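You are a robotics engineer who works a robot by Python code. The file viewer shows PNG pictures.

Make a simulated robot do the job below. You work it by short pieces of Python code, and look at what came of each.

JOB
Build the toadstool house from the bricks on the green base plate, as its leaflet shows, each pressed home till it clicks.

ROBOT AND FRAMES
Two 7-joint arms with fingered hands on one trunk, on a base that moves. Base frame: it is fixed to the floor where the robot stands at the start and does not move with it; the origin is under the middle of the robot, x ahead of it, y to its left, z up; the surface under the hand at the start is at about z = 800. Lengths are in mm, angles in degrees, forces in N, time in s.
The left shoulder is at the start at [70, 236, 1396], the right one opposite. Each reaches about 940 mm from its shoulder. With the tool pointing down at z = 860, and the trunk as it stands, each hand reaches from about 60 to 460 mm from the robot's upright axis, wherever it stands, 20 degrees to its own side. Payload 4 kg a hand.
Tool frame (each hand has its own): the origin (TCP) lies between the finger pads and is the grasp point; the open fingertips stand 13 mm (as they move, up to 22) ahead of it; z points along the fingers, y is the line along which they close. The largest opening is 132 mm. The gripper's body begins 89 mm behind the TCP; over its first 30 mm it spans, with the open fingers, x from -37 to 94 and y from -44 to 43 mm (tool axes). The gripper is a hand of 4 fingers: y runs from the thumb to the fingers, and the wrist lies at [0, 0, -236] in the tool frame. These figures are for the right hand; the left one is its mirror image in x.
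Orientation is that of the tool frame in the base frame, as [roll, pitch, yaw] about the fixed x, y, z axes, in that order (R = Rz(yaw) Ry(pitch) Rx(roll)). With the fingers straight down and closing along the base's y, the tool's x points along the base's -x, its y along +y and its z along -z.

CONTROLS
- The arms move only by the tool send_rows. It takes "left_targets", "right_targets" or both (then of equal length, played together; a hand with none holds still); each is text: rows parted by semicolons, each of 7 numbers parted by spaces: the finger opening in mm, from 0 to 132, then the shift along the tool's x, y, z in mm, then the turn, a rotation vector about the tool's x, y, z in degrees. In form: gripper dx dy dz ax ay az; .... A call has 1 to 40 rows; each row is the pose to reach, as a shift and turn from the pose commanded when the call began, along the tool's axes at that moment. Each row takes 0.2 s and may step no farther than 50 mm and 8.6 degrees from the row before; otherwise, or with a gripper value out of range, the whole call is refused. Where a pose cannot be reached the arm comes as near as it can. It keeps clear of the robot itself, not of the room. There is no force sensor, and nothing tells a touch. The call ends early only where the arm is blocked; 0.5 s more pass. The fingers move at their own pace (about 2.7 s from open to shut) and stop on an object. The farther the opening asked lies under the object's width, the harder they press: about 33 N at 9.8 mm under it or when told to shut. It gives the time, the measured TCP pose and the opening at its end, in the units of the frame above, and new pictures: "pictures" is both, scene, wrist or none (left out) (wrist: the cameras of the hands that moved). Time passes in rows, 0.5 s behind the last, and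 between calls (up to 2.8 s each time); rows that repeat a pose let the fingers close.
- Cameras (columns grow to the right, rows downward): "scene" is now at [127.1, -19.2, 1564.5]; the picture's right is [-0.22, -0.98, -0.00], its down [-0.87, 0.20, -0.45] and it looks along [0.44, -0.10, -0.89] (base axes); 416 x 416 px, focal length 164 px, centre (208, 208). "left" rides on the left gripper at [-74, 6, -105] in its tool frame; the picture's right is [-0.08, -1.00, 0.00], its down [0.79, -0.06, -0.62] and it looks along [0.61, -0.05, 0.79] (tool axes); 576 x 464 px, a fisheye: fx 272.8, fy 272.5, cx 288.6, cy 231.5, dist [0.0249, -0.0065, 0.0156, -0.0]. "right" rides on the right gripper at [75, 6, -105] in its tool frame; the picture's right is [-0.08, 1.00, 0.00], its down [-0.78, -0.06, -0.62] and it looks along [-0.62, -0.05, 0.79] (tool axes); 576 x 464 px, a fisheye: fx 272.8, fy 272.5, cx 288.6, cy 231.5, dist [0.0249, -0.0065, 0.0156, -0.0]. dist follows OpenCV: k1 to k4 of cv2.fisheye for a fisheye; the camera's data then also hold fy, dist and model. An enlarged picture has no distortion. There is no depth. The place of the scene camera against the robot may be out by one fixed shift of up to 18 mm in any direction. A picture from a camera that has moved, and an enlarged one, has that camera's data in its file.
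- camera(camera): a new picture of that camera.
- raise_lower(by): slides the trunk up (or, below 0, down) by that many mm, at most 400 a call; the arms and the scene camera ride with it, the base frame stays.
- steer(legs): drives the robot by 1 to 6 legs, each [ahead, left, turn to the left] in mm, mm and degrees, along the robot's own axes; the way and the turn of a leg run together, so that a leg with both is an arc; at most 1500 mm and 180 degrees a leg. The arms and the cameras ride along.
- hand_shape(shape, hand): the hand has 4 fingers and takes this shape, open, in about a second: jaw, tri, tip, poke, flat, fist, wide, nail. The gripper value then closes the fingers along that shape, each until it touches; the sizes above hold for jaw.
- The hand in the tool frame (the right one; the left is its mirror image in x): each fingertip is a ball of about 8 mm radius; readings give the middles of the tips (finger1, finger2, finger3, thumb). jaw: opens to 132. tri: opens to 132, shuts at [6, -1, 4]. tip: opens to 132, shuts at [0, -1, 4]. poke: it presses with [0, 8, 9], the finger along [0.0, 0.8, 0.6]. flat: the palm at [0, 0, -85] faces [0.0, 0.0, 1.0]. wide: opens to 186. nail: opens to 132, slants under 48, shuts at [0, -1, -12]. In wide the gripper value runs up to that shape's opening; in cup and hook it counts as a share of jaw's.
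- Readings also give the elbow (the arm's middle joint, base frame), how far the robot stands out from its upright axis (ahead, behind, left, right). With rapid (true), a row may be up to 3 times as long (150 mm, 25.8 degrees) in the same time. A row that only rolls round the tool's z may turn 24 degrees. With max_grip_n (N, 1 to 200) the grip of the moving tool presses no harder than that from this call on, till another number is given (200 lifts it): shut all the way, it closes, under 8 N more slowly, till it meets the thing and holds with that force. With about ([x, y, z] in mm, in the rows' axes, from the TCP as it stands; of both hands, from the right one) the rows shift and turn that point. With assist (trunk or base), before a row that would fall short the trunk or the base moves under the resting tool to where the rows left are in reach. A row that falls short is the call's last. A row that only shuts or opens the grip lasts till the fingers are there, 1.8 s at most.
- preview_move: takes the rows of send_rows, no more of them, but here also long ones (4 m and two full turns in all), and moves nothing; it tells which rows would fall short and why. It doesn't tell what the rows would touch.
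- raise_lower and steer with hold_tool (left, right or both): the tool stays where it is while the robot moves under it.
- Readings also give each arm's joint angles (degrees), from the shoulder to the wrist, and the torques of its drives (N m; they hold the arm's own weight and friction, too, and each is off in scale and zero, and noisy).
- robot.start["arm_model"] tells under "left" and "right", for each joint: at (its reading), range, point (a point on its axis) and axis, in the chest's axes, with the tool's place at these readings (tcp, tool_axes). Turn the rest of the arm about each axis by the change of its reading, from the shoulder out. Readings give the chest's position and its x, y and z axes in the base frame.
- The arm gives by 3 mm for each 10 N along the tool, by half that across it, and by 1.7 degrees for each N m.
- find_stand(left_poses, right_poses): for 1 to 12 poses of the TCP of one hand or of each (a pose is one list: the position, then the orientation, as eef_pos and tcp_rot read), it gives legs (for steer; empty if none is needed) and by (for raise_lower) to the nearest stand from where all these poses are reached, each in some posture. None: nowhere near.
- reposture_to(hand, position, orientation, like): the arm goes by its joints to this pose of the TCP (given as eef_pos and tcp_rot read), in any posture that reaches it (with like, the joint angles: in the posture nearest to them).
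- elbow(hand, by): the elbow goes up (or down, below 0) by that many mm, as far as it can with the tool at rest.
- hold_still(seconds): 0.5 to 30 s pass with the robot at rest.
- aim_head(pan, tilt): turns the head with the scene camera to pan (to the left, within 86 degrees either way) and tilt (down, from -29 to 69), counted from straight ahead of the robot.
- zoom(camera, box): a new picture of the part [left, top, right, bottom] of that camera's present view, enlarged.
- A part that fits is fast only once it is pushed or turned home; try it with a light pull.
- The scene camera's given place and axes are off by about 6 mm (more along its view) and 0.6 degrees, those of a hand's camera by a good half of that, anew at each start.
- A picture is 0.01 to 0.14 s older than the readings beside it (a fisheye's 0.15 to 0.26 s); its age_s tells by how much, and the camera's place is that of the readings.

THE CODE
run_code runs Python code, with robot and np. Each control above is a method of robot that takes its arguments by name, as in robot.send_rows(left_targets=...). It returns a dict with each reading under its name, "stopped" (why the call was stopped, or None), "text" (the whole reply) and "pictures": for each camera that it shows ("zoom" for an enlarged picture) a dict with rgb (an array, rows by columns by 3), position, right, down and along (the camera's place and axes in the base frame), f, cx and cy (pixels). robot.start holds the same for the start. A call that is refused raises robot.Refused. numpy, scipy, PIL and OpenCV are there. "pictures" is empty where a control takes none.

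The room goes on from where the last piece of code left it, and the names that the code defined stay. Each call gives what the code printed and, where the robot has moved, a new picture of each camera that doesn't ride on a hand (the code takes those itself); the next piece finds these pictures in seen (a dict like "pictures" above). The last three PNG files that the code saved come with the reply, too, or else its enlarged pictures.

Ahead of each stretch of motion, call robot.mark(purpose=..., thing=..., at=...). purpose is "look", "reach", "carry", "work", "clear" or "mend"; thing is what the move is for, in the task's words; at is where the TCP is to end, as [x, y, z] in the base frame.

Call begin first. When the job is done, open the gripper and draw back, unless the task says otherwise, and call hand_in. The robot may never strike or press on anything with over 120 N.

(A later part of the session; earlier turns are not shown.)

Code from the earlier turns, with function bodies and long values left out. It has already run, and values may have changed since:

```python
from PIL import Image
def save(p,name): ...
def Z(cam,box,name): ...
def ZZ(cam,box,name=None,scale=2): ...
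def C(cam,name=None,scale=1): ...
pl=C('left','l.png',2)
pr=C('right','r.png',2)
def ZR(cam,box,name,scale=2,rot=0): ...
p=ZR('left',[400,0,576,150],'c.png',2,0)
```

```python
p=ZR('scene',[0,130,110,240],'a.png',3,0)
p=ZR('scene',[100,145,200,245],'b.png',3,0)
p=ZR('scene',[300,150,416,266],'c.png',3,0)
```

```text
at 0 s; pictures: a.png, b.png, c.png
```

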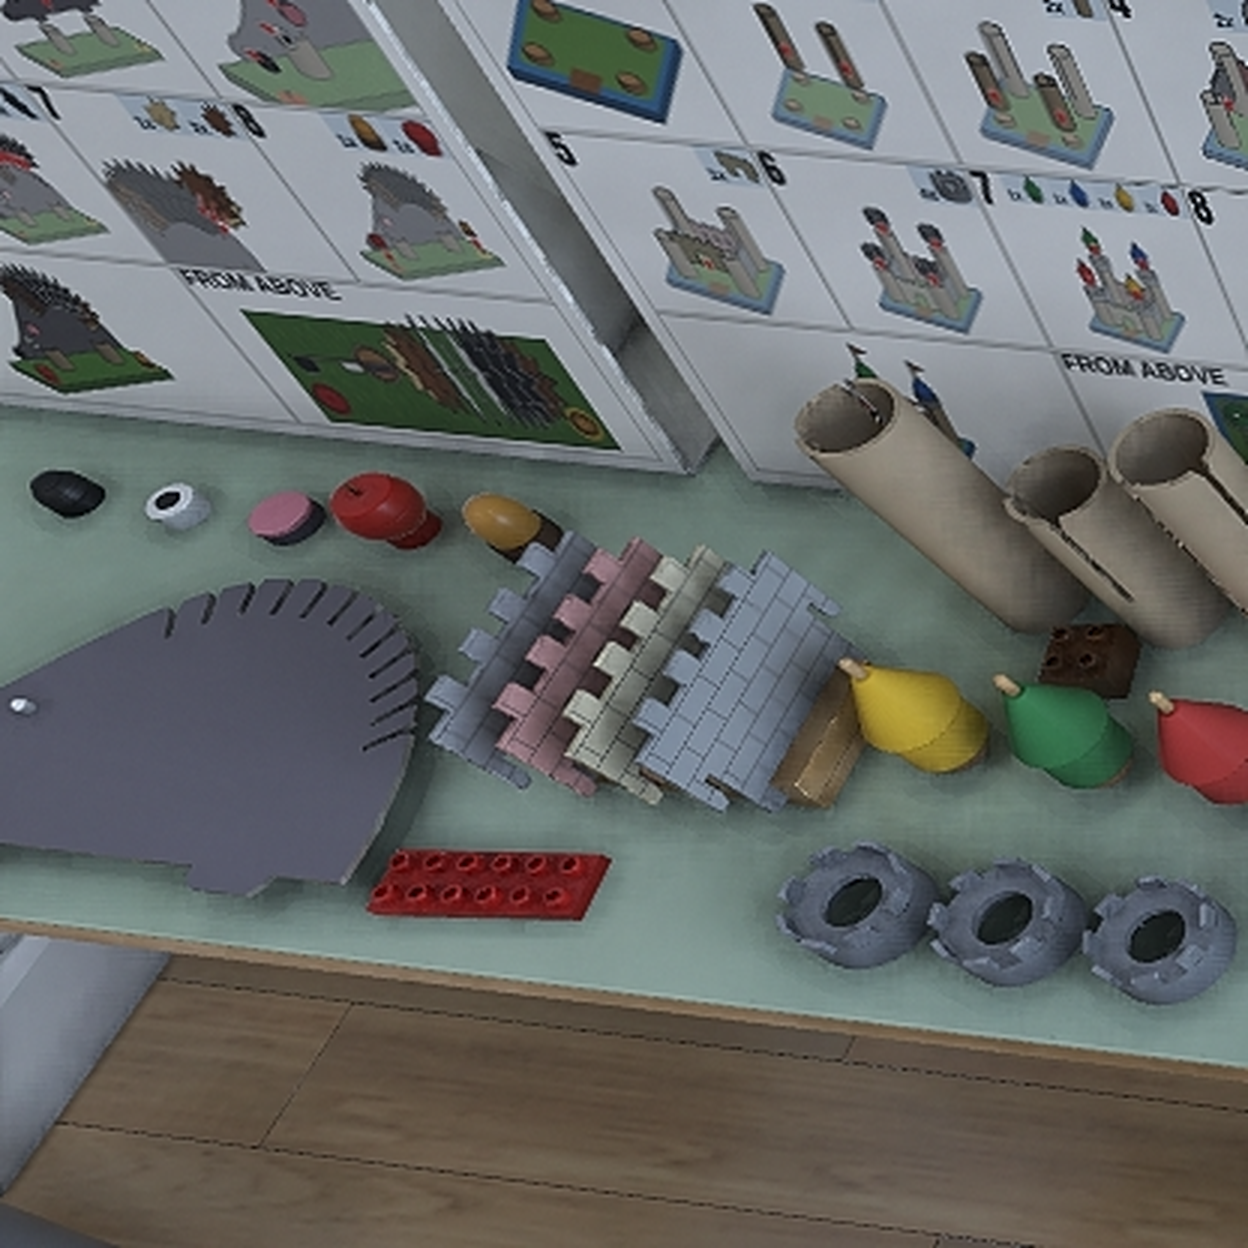

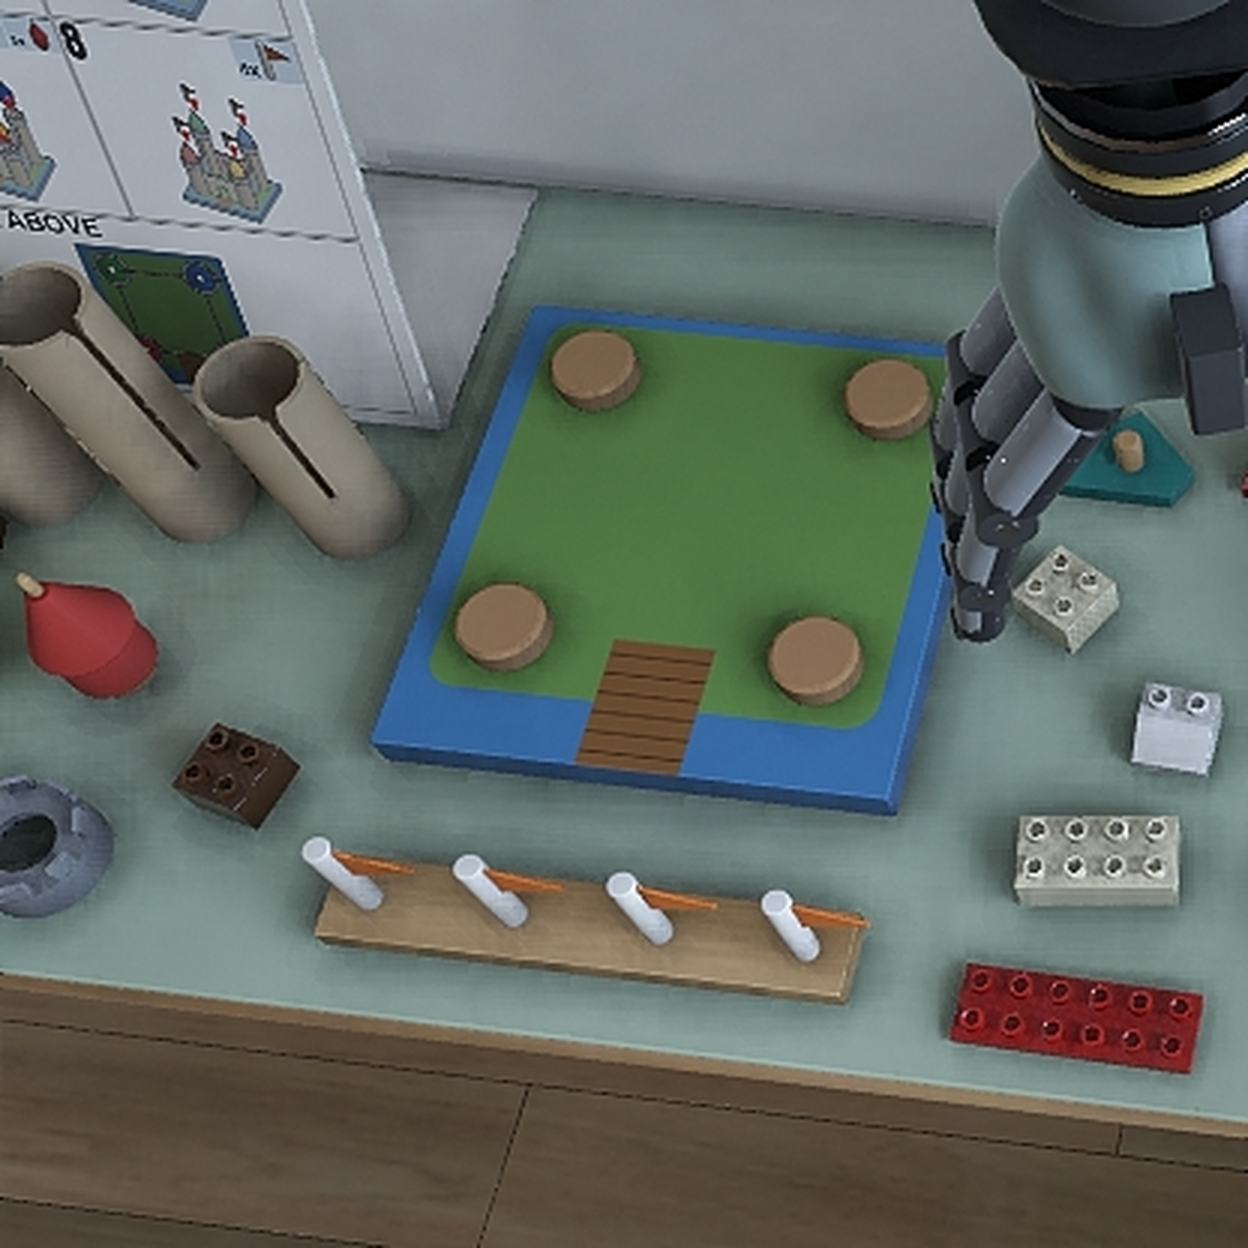

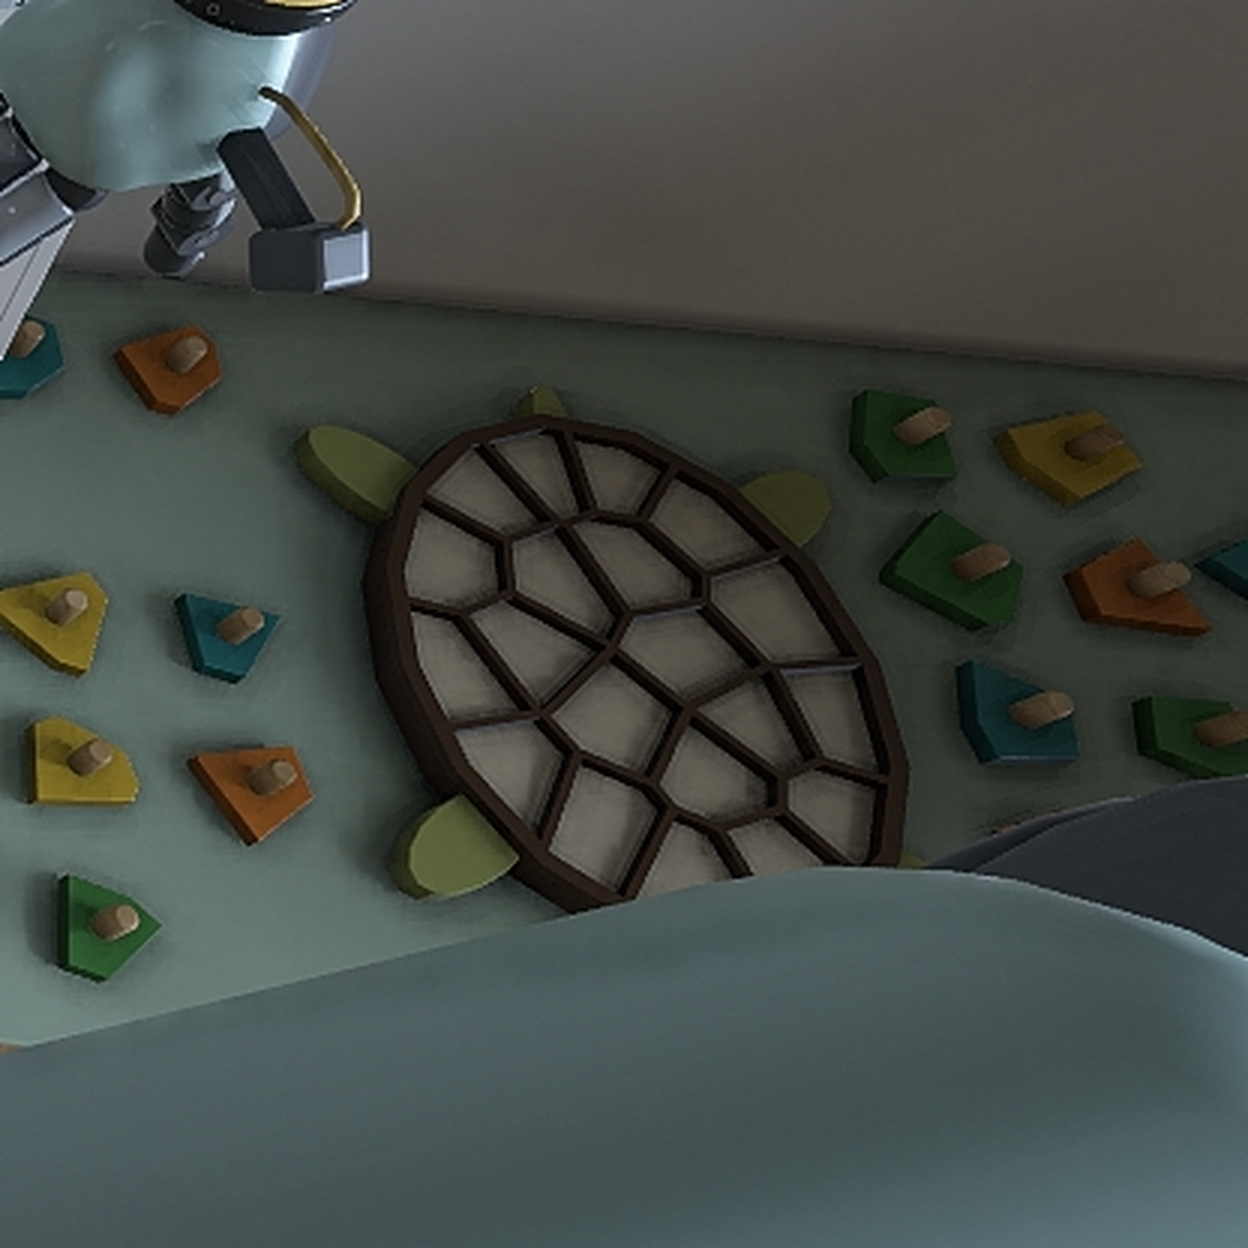

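```python
p=ZR('scene',[165,170,240,245],'a.png',3,0)
p=ZR('scene',[222,175,302,255],'b.png',3,0)
p=ZR('left',[180,0,400,120],'c.png',2,0)
```

```text
at 0 s; pictures: a.png, b.png, c.png
```

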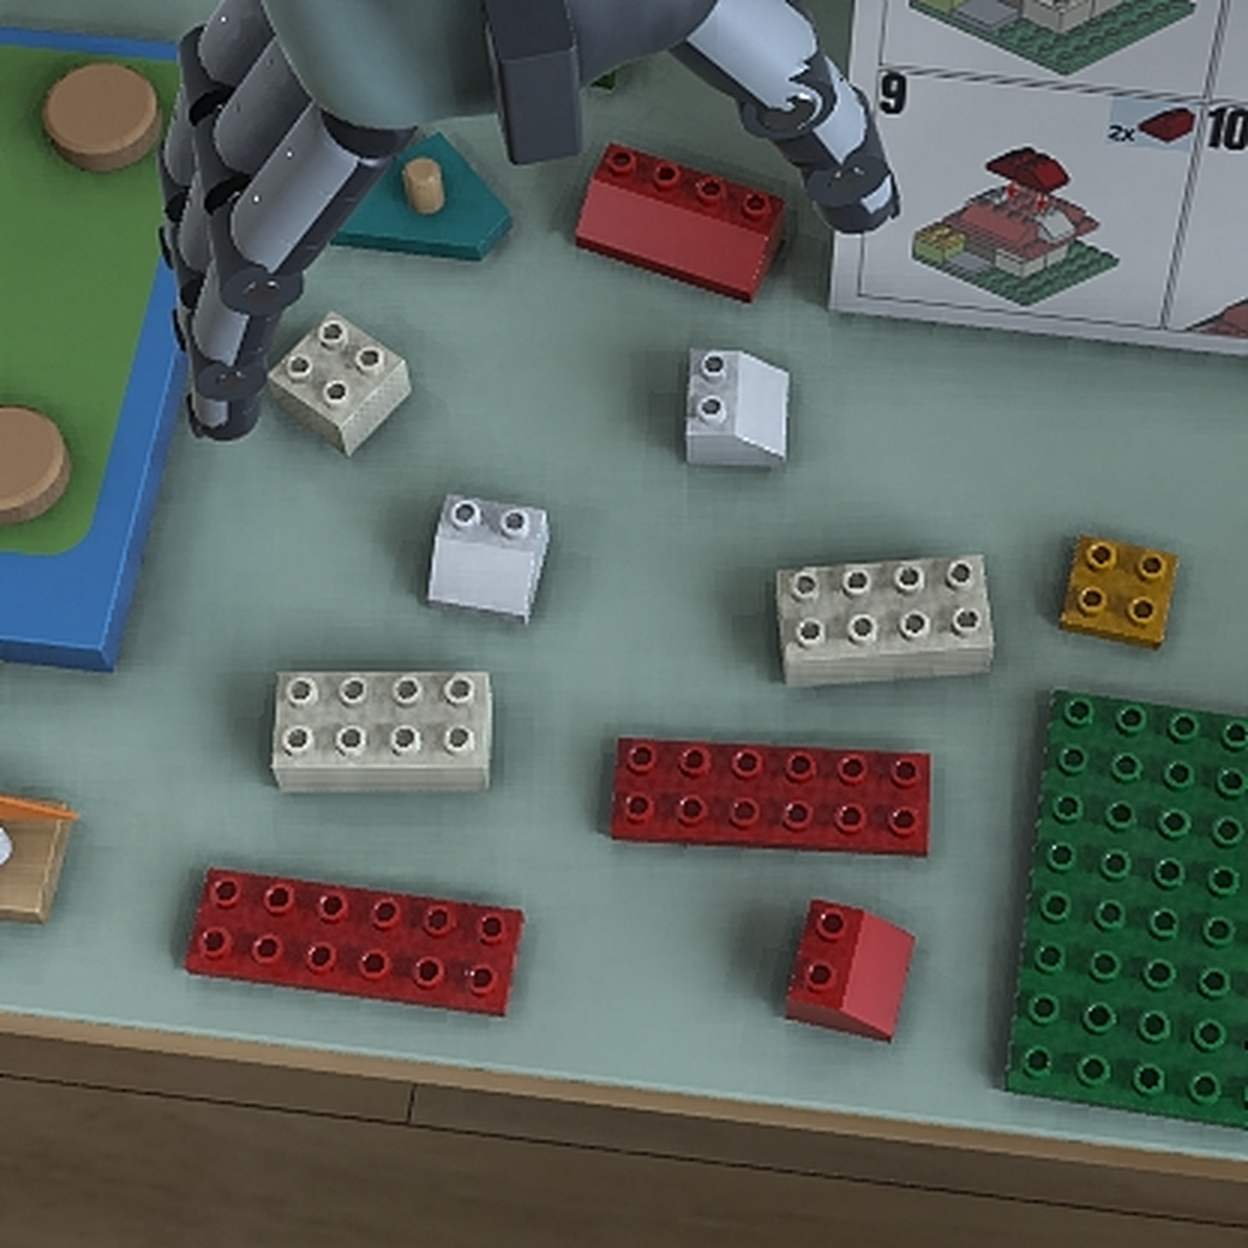

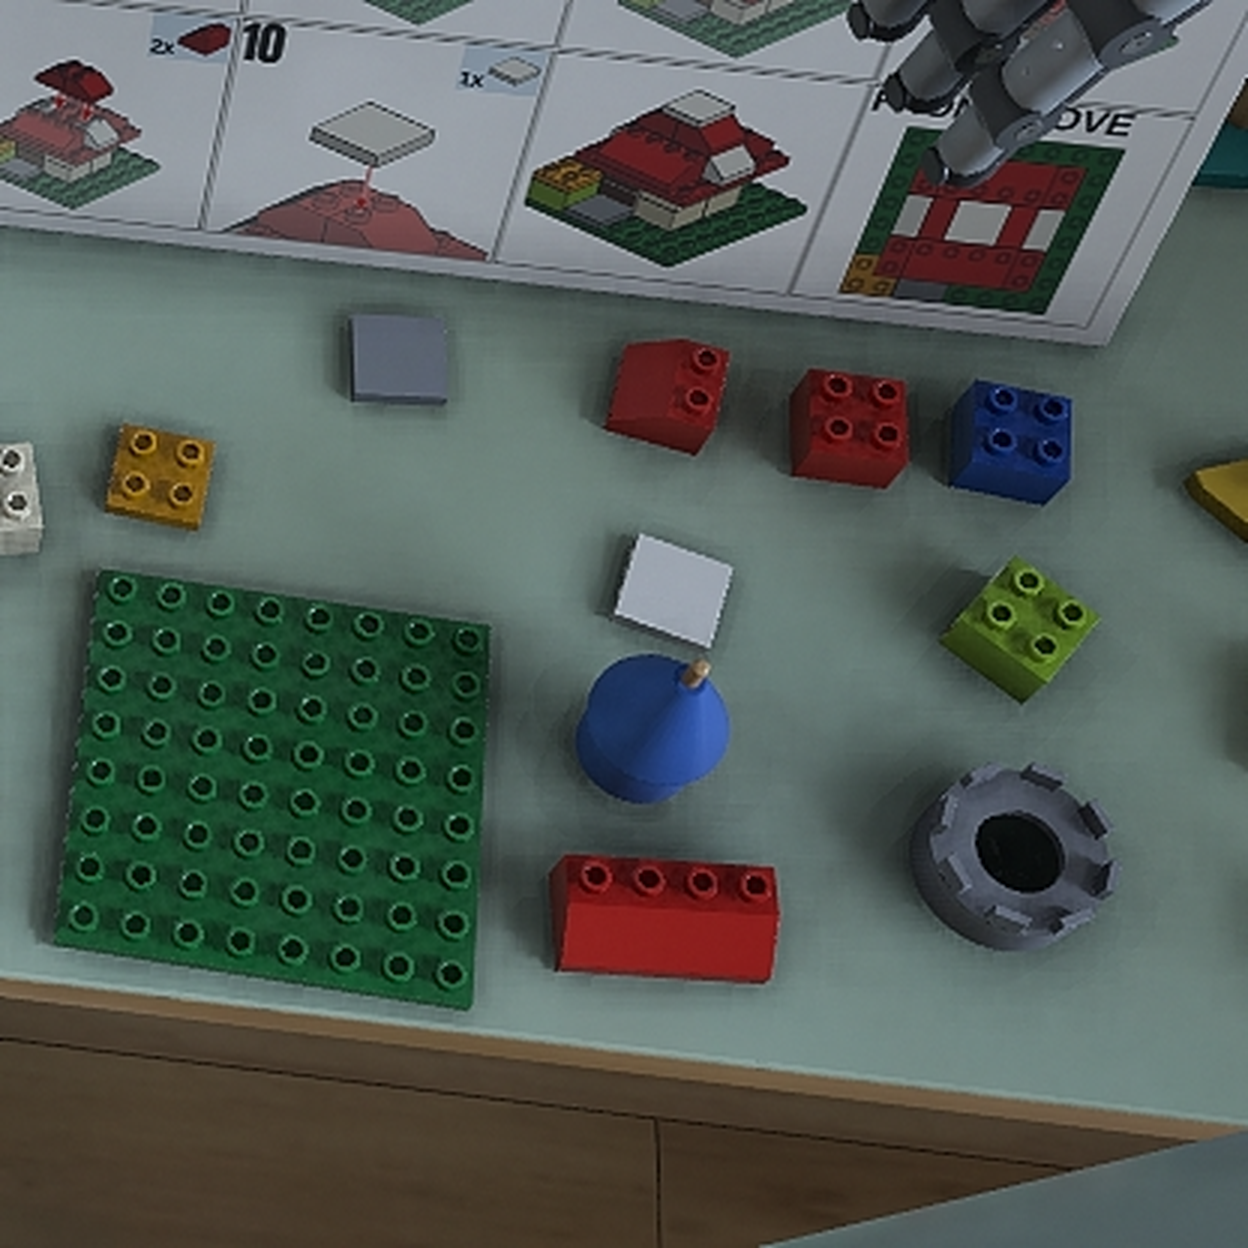

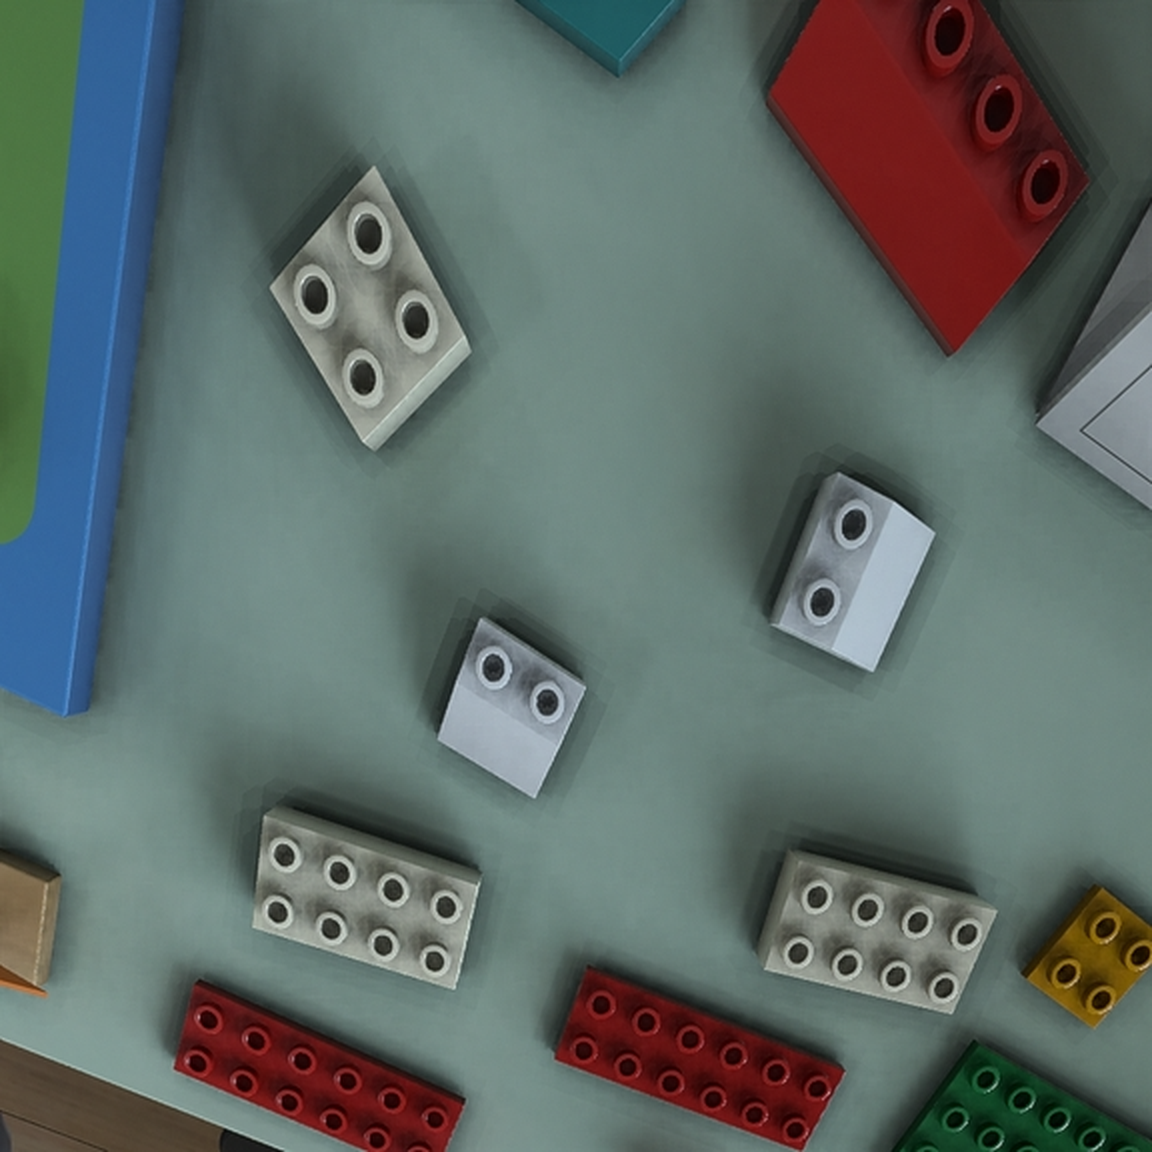

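```python
p=ZR('left',[480,170,576,320],'a.png',2,0)
p=ZR('right',[0,0,200,200],'b.png',2,180)
p=ZR('right',[470,120,576,300],'c.png',2,180)
```

```text
at 0 s; pictures: a.png, b.png, c.png
```

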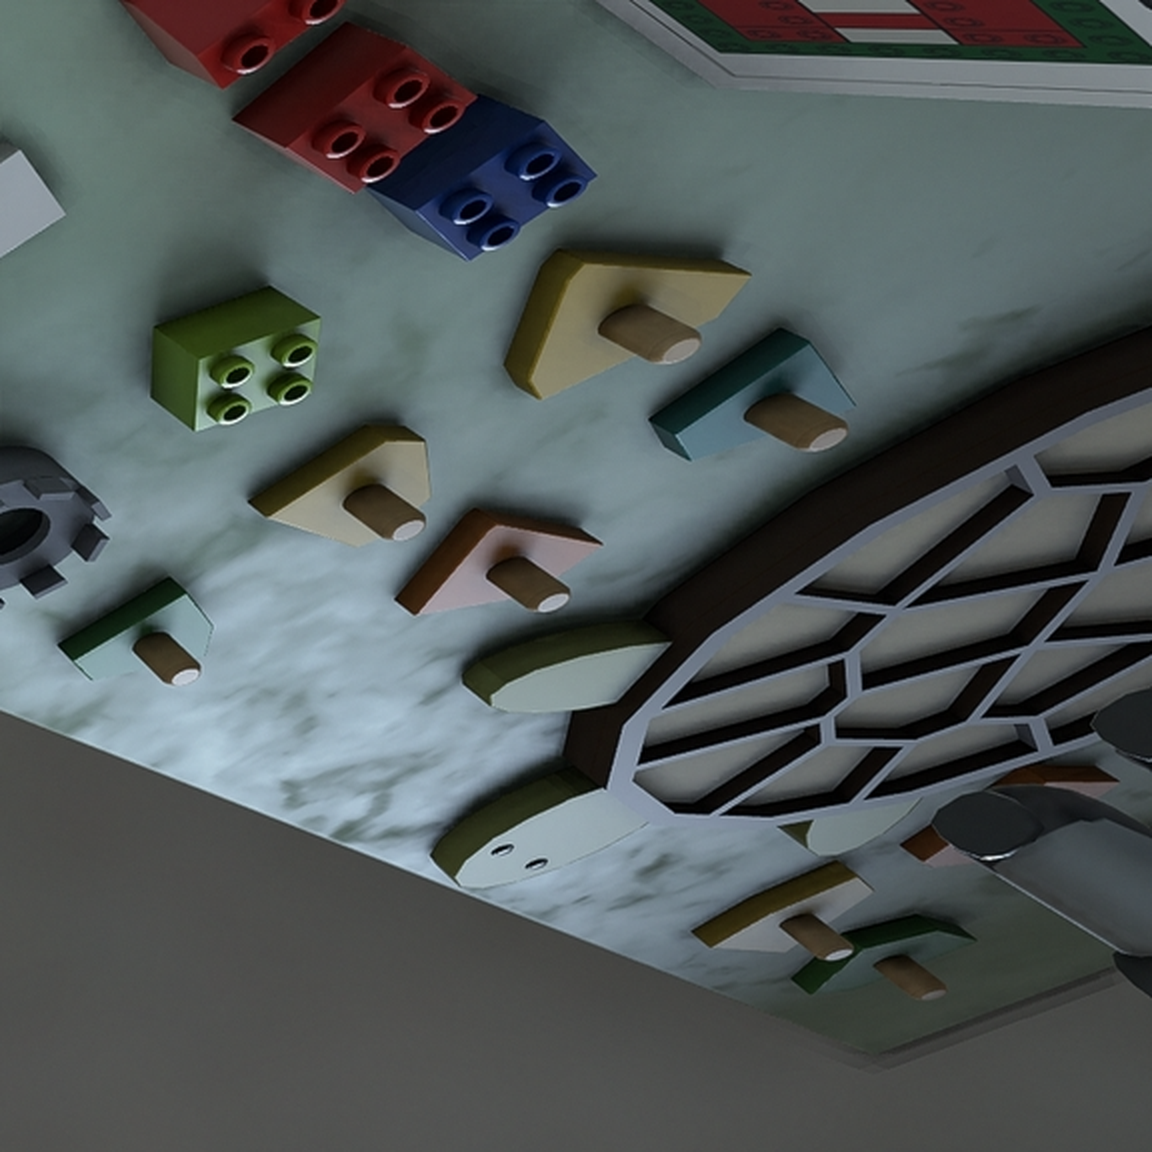

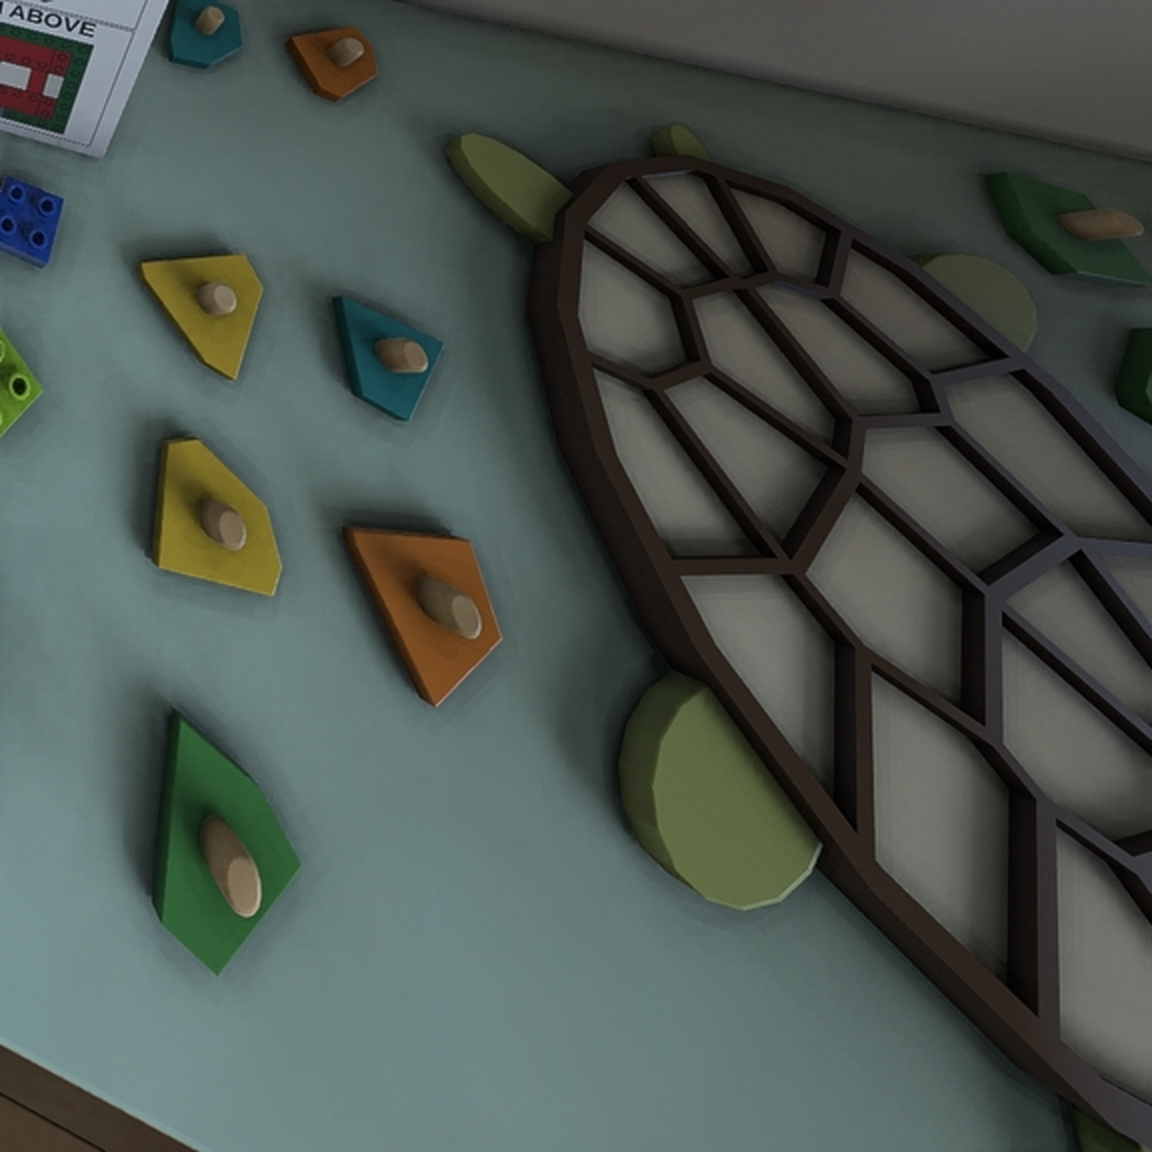

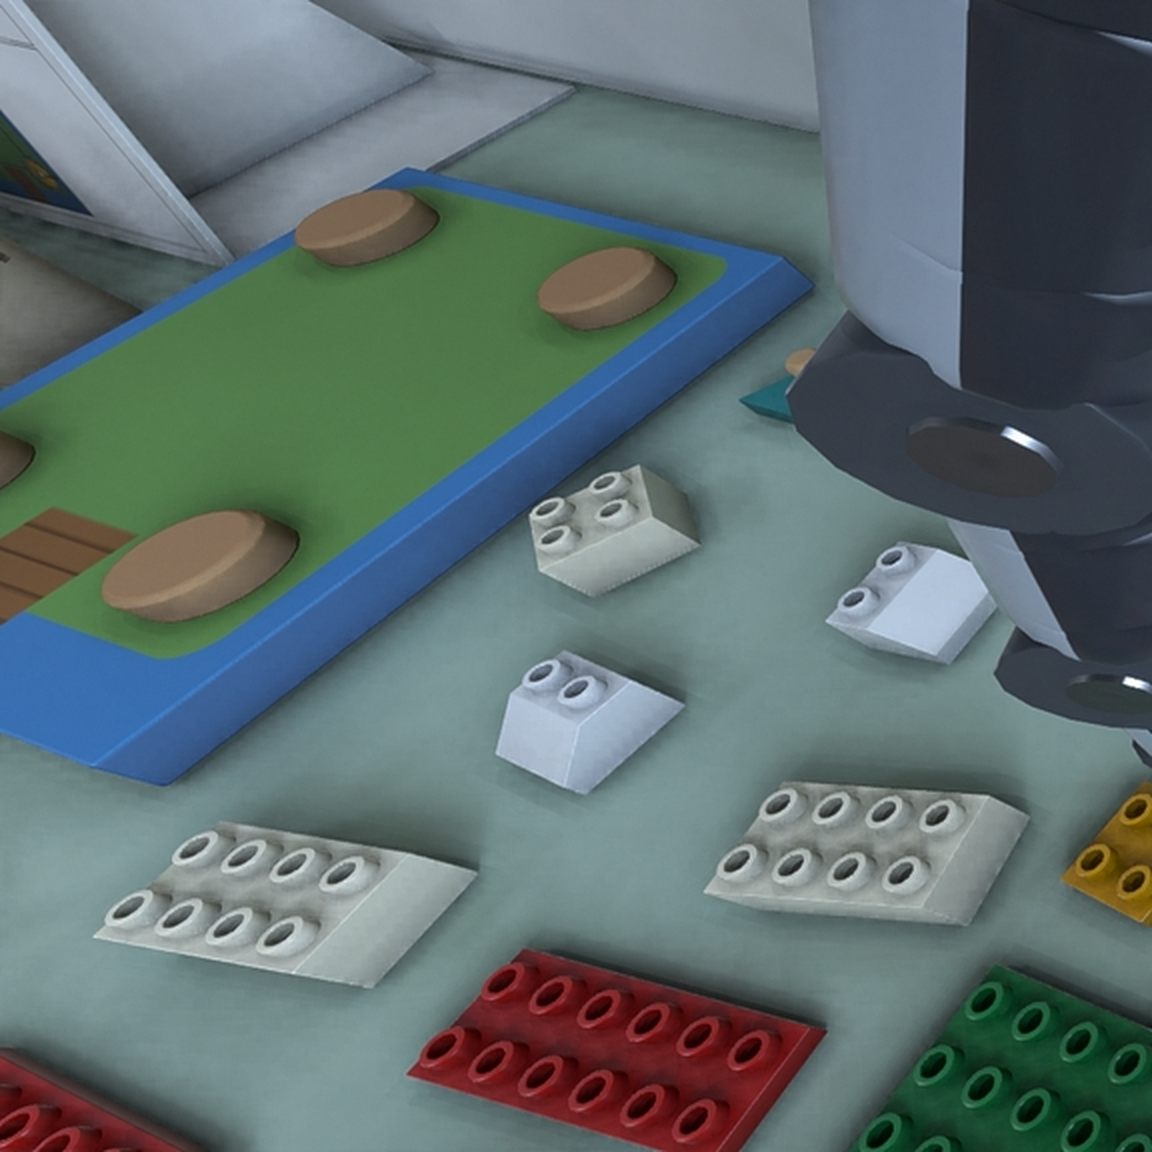

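```python
import cv2
from scipy.spatial.transform import Rotation as Rot
from scipy.optimize import least_squares
def camR(p):
    M=np.stack([p['right'],p['down'],p['along']],1).astype(float)
    U,_,V=np.linalg.svd(M); return U@V
def proj(p,P):
    P=np.asarray(P,float); q=(P-p['position'])@camR(p)
    if p.get('model')=='fisheye':
        r=np.hypot(q[...,0],q[...,1]); th=np.arctan2(r,q[...,2]); k=p['dist']
        td=th*(1+k[0]*th**2+k[1]*th**4+k[2]*th**6+k[3]*th**8); s=td/np.maximum(r,1e-9)
        return np.stack([p['cx']+p['f']*q[...,0]*s,p['cy']+p['fy']*q[...,1]*s],-1)
    return np.stack([p['cx']+p['f']*q[...,0]/q[...,2],p['cy']+p.get('fy',p['f'])*q[...,1]/q[...,2]],-1)
def ray(p,uv):
    uv=np.asarray(uv,float)
    x=(uv[...,0]-p['cx'])/p['f']; y=(uv[...,1]-p['cy'])/p.get('fy',p['f'])
    if p.get('model')=='fisheye':
        td=np.hypot(x,y); th=td.copy(); k=p['dist']
        for _ in range(20): th=td/(1+k[0]*th**2+k[1]*th**4+k[2]*th**6+k[3]*th**8)
        s=np.sin(th)/np.maximum(td,1e-9); d=np.stack([x*s,y*s,np.cos(th)],-1)
    else: d=np.stack([x,y,np.ones_like(x)],-1)
    d=d@camR(p).T; return d/np.linalg.norm(d,axis=-1,keepdims=True)
def onz(p,uv,z):
    d=ray(p,uv); t=(z-p['position'][2])/d[...,2]; return p['position']+d*t[...,None]
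S0={}
S0['mid']=ZZ('scene',[165,170,240,245]); S0['right']=ZZ('scene',[222,175,302,255]); S0['plate']=ZZ('scene',[205,190,275,260]); S0['l1']=ZZ('scene',[100,165,175,240]); S0['l2']=ZZ('scene',[25,150,105,230])
S0['Lmid']=ZZ('left',[180,0,400,120]);S0['Lplate']=ZZ('left',[335,130,455,245]);S0['Rplate']=ZZ('right',[395,0,525,130]);S0['Rb']=ZZ('right',[225,15,425,175])
S0['L']=pl;S0['R']=pr
robot.mark(purpose='look',thing='the bricks on the left part of the shelf',at=[482,-58,1050])
r=robot.aim_head(pan=45,tilt=45)
p=r['pictures']['scene']; Image.fromarray(p['rgb']).resize((1248,1248),Image.LANCZOS).save('a.png')
```

```text
at 2 s; pictures: scene, a.png
```

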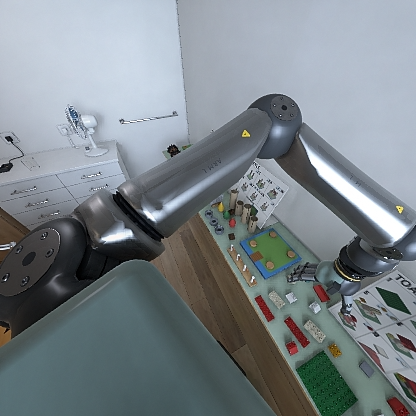

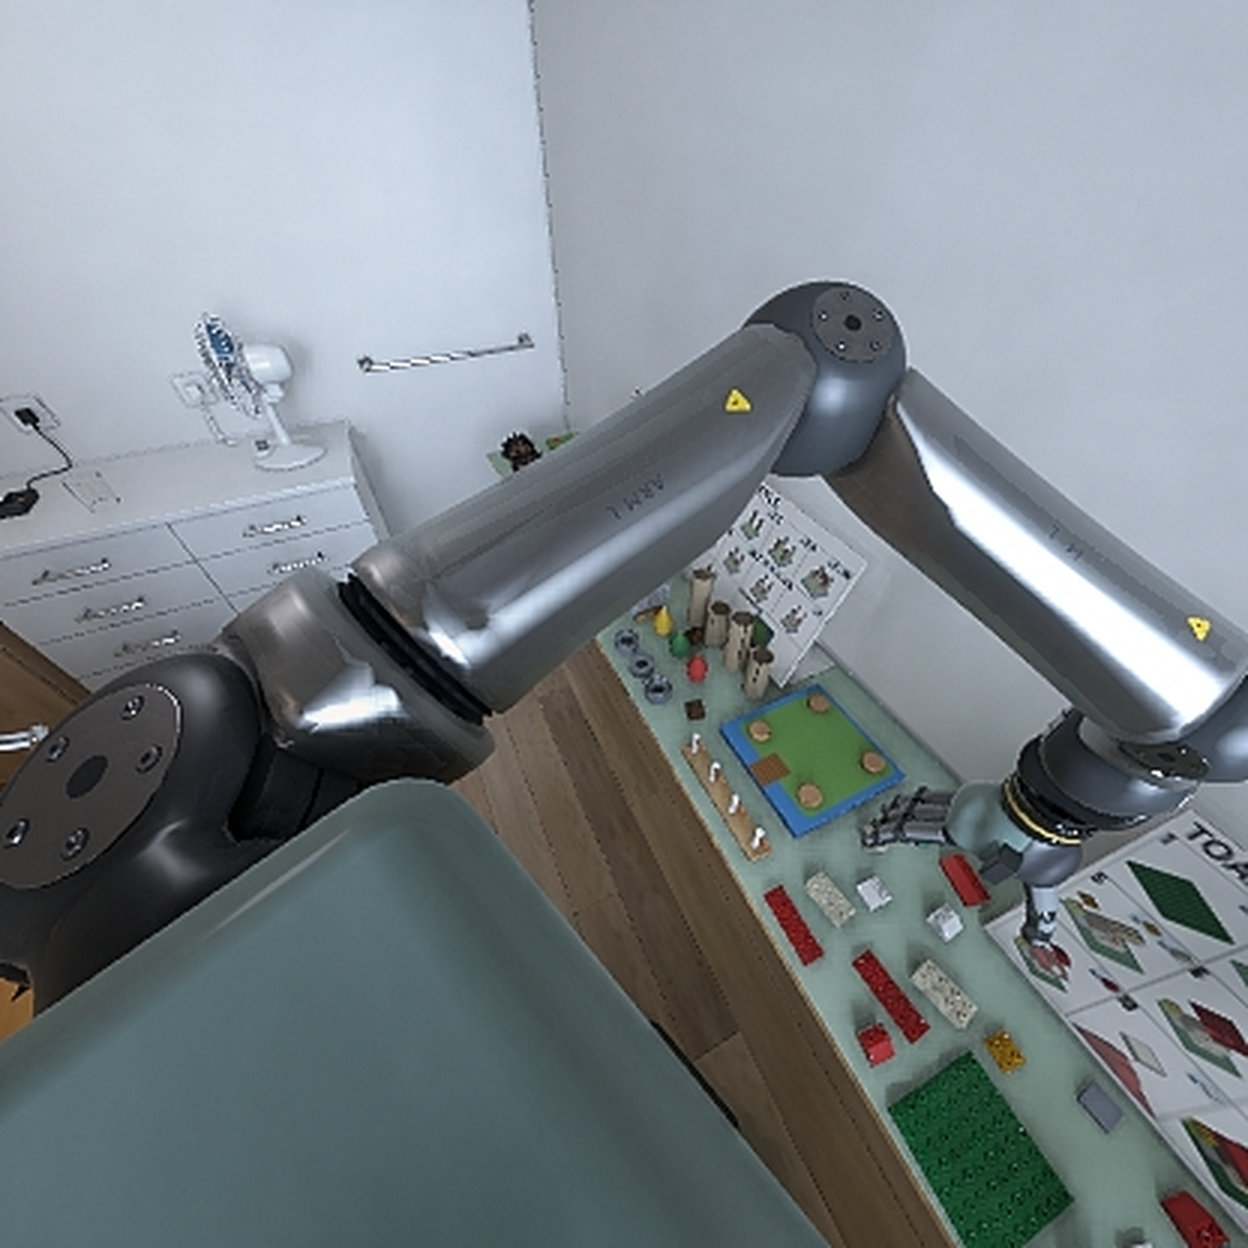

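```python
S0['h1']=ZR('scene',[195,175,265,245],'a.png',3,0)
S0['h2']=ZR('scene',[145,120,215,190],'b.png',2,0)
p=ZR('left',[0,0,120,130],'c.png',2,0)
```

```text
at 2 s; pictures: a.png, b.png, c.png
```

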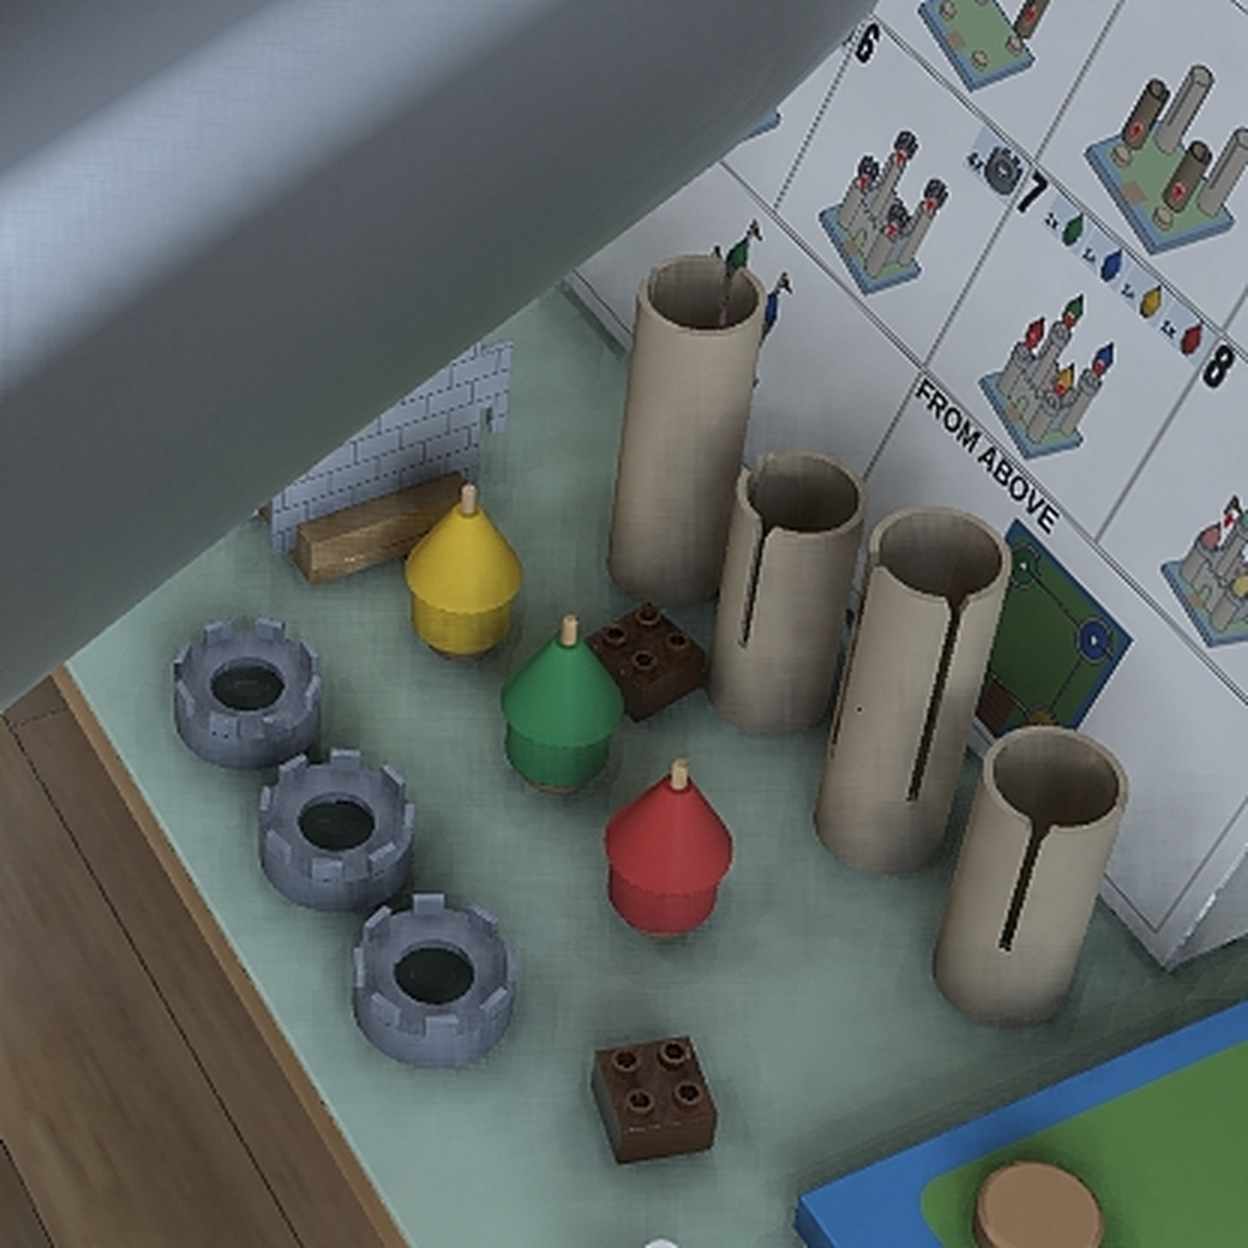

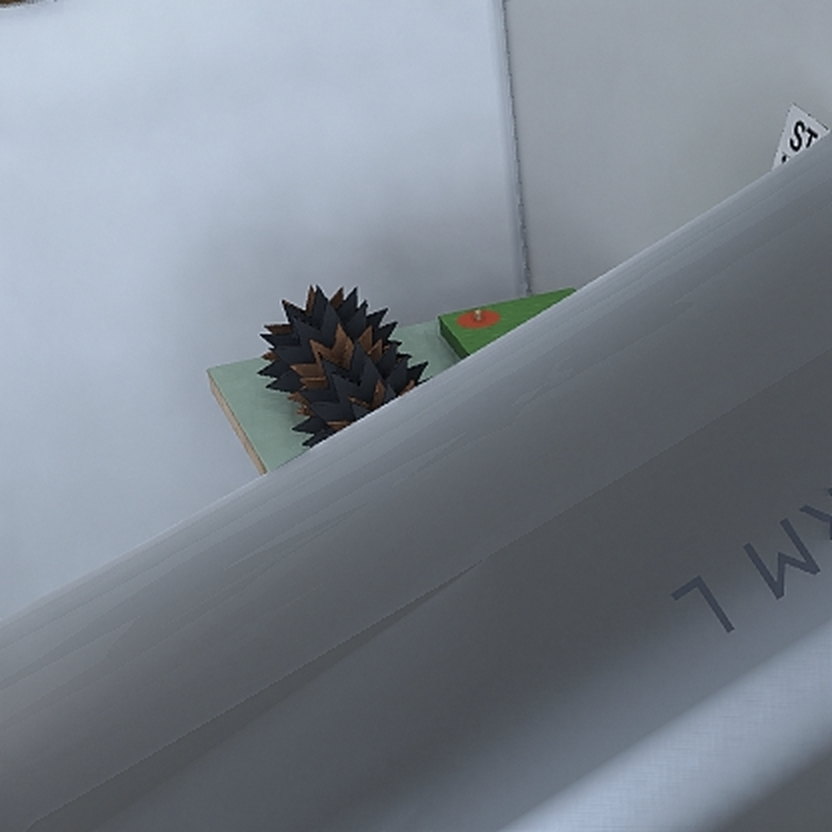

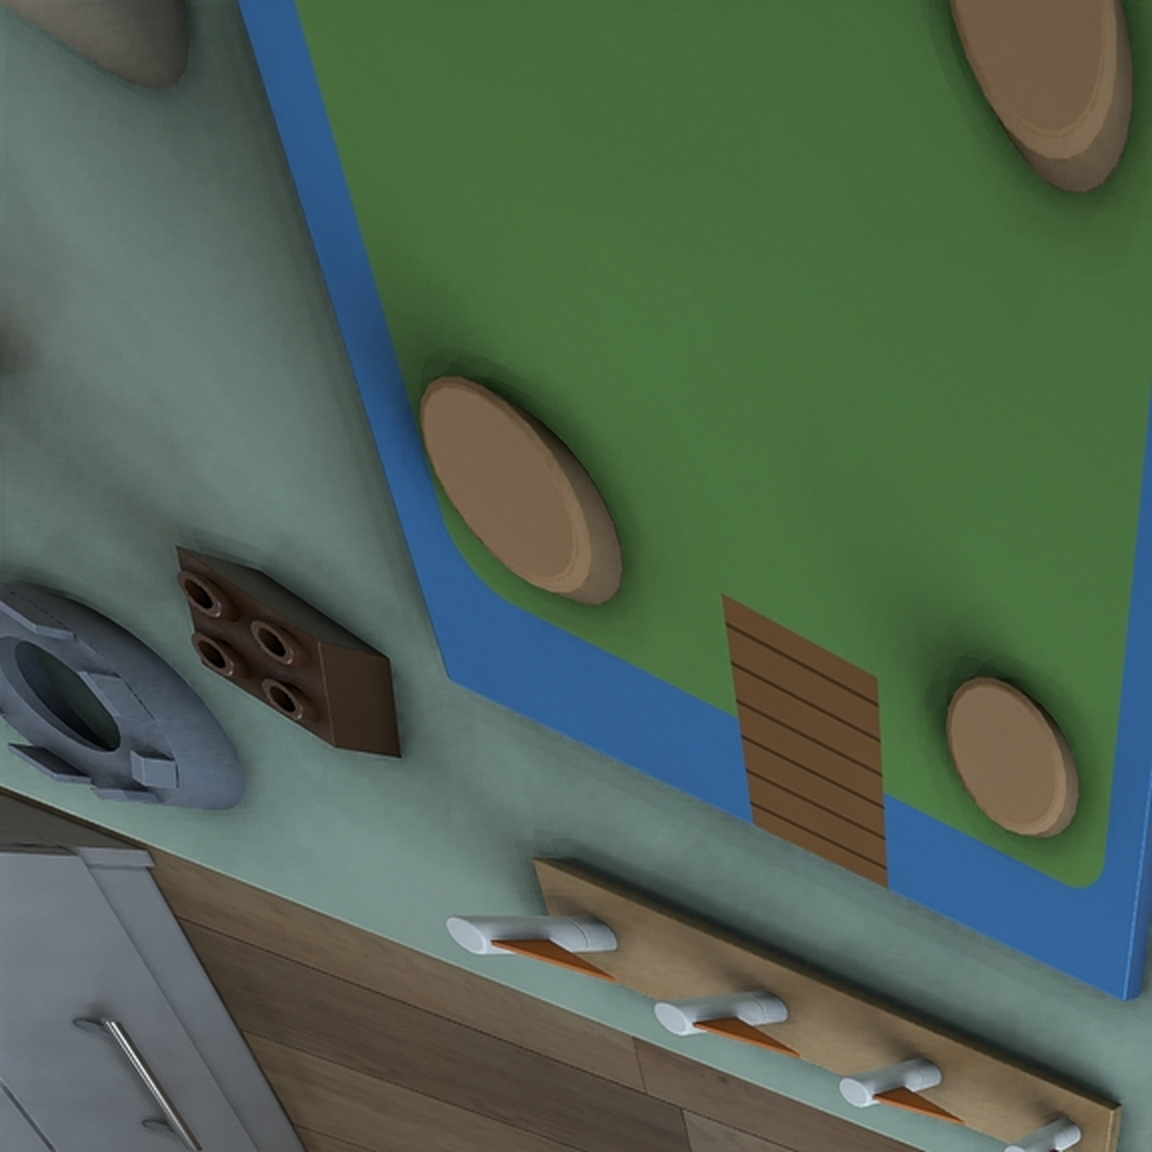

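```python
def sv(p,name,s=2):
    im=Image.fromarray(p['rgb']); im.resize((im.width*s,im.height*s),Image.LANCZOS).save(name)
sv(S0['Lplate'],'a.png');sv(S0['Rplate'],'b.png')
def top(p,x0,x1,y0,y1,z,res=1.0):
    xs=np.arange(x1,x0,-res); ys=np.arange(y1,y0,-res)
    X,Y=np.meshgrid(xs,ys,indexing='ij'); P=np.stack([X,Y,np.full_like(X,z,dtype=float)],-1)
    uv=proj(p,P).astype(np.float32)
    return cv2.remap(p['rgb'],uv[...,0]-0.5,uv[...,1]-0.5,cv2.INTER_LINEAR)
def grid(img,x0,x1,y0,y1,res,step=100):
    img=img.copy()
    for x in np.arange(np.ceil(x0/step)*step,x1,step):
        r=int((x1-x)/res); cv2.line(img,(0,r),(img.shape[1],r),(255,255,0),1); cv2.putText(img,str(int(x)),(2,r-2),0,0.45,(255,255,0),1)
    for y in np.arange(np.ceil(y0/step)*step,y1,step):
        c=int((y1-y)/res); cv2.line(img,(c,0),(c,img.shape[0]),(255,255,0),1); cv2.putText(img,str(int(y)),(c+2,12),0,0.45,(255,255,0),1)
    return img
b=(150,950,-600,900)
m=top(robot.start['pictures']['scene'],*b,800.,1.0)
for k in ['l2','l1','mid','right']:
    t=top(S0[k],*b,800.,1.0); msk=cv2.erode((t.sum(-1)>0).astype(np.uint8),np.ones((5,5)))>0; m[msk]=t[msk]
Image.fromarray(grid(m,*b,1.0)).save('c.png')
```

```text
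at 2 s; pictures: a.png, b.png, c.png
```

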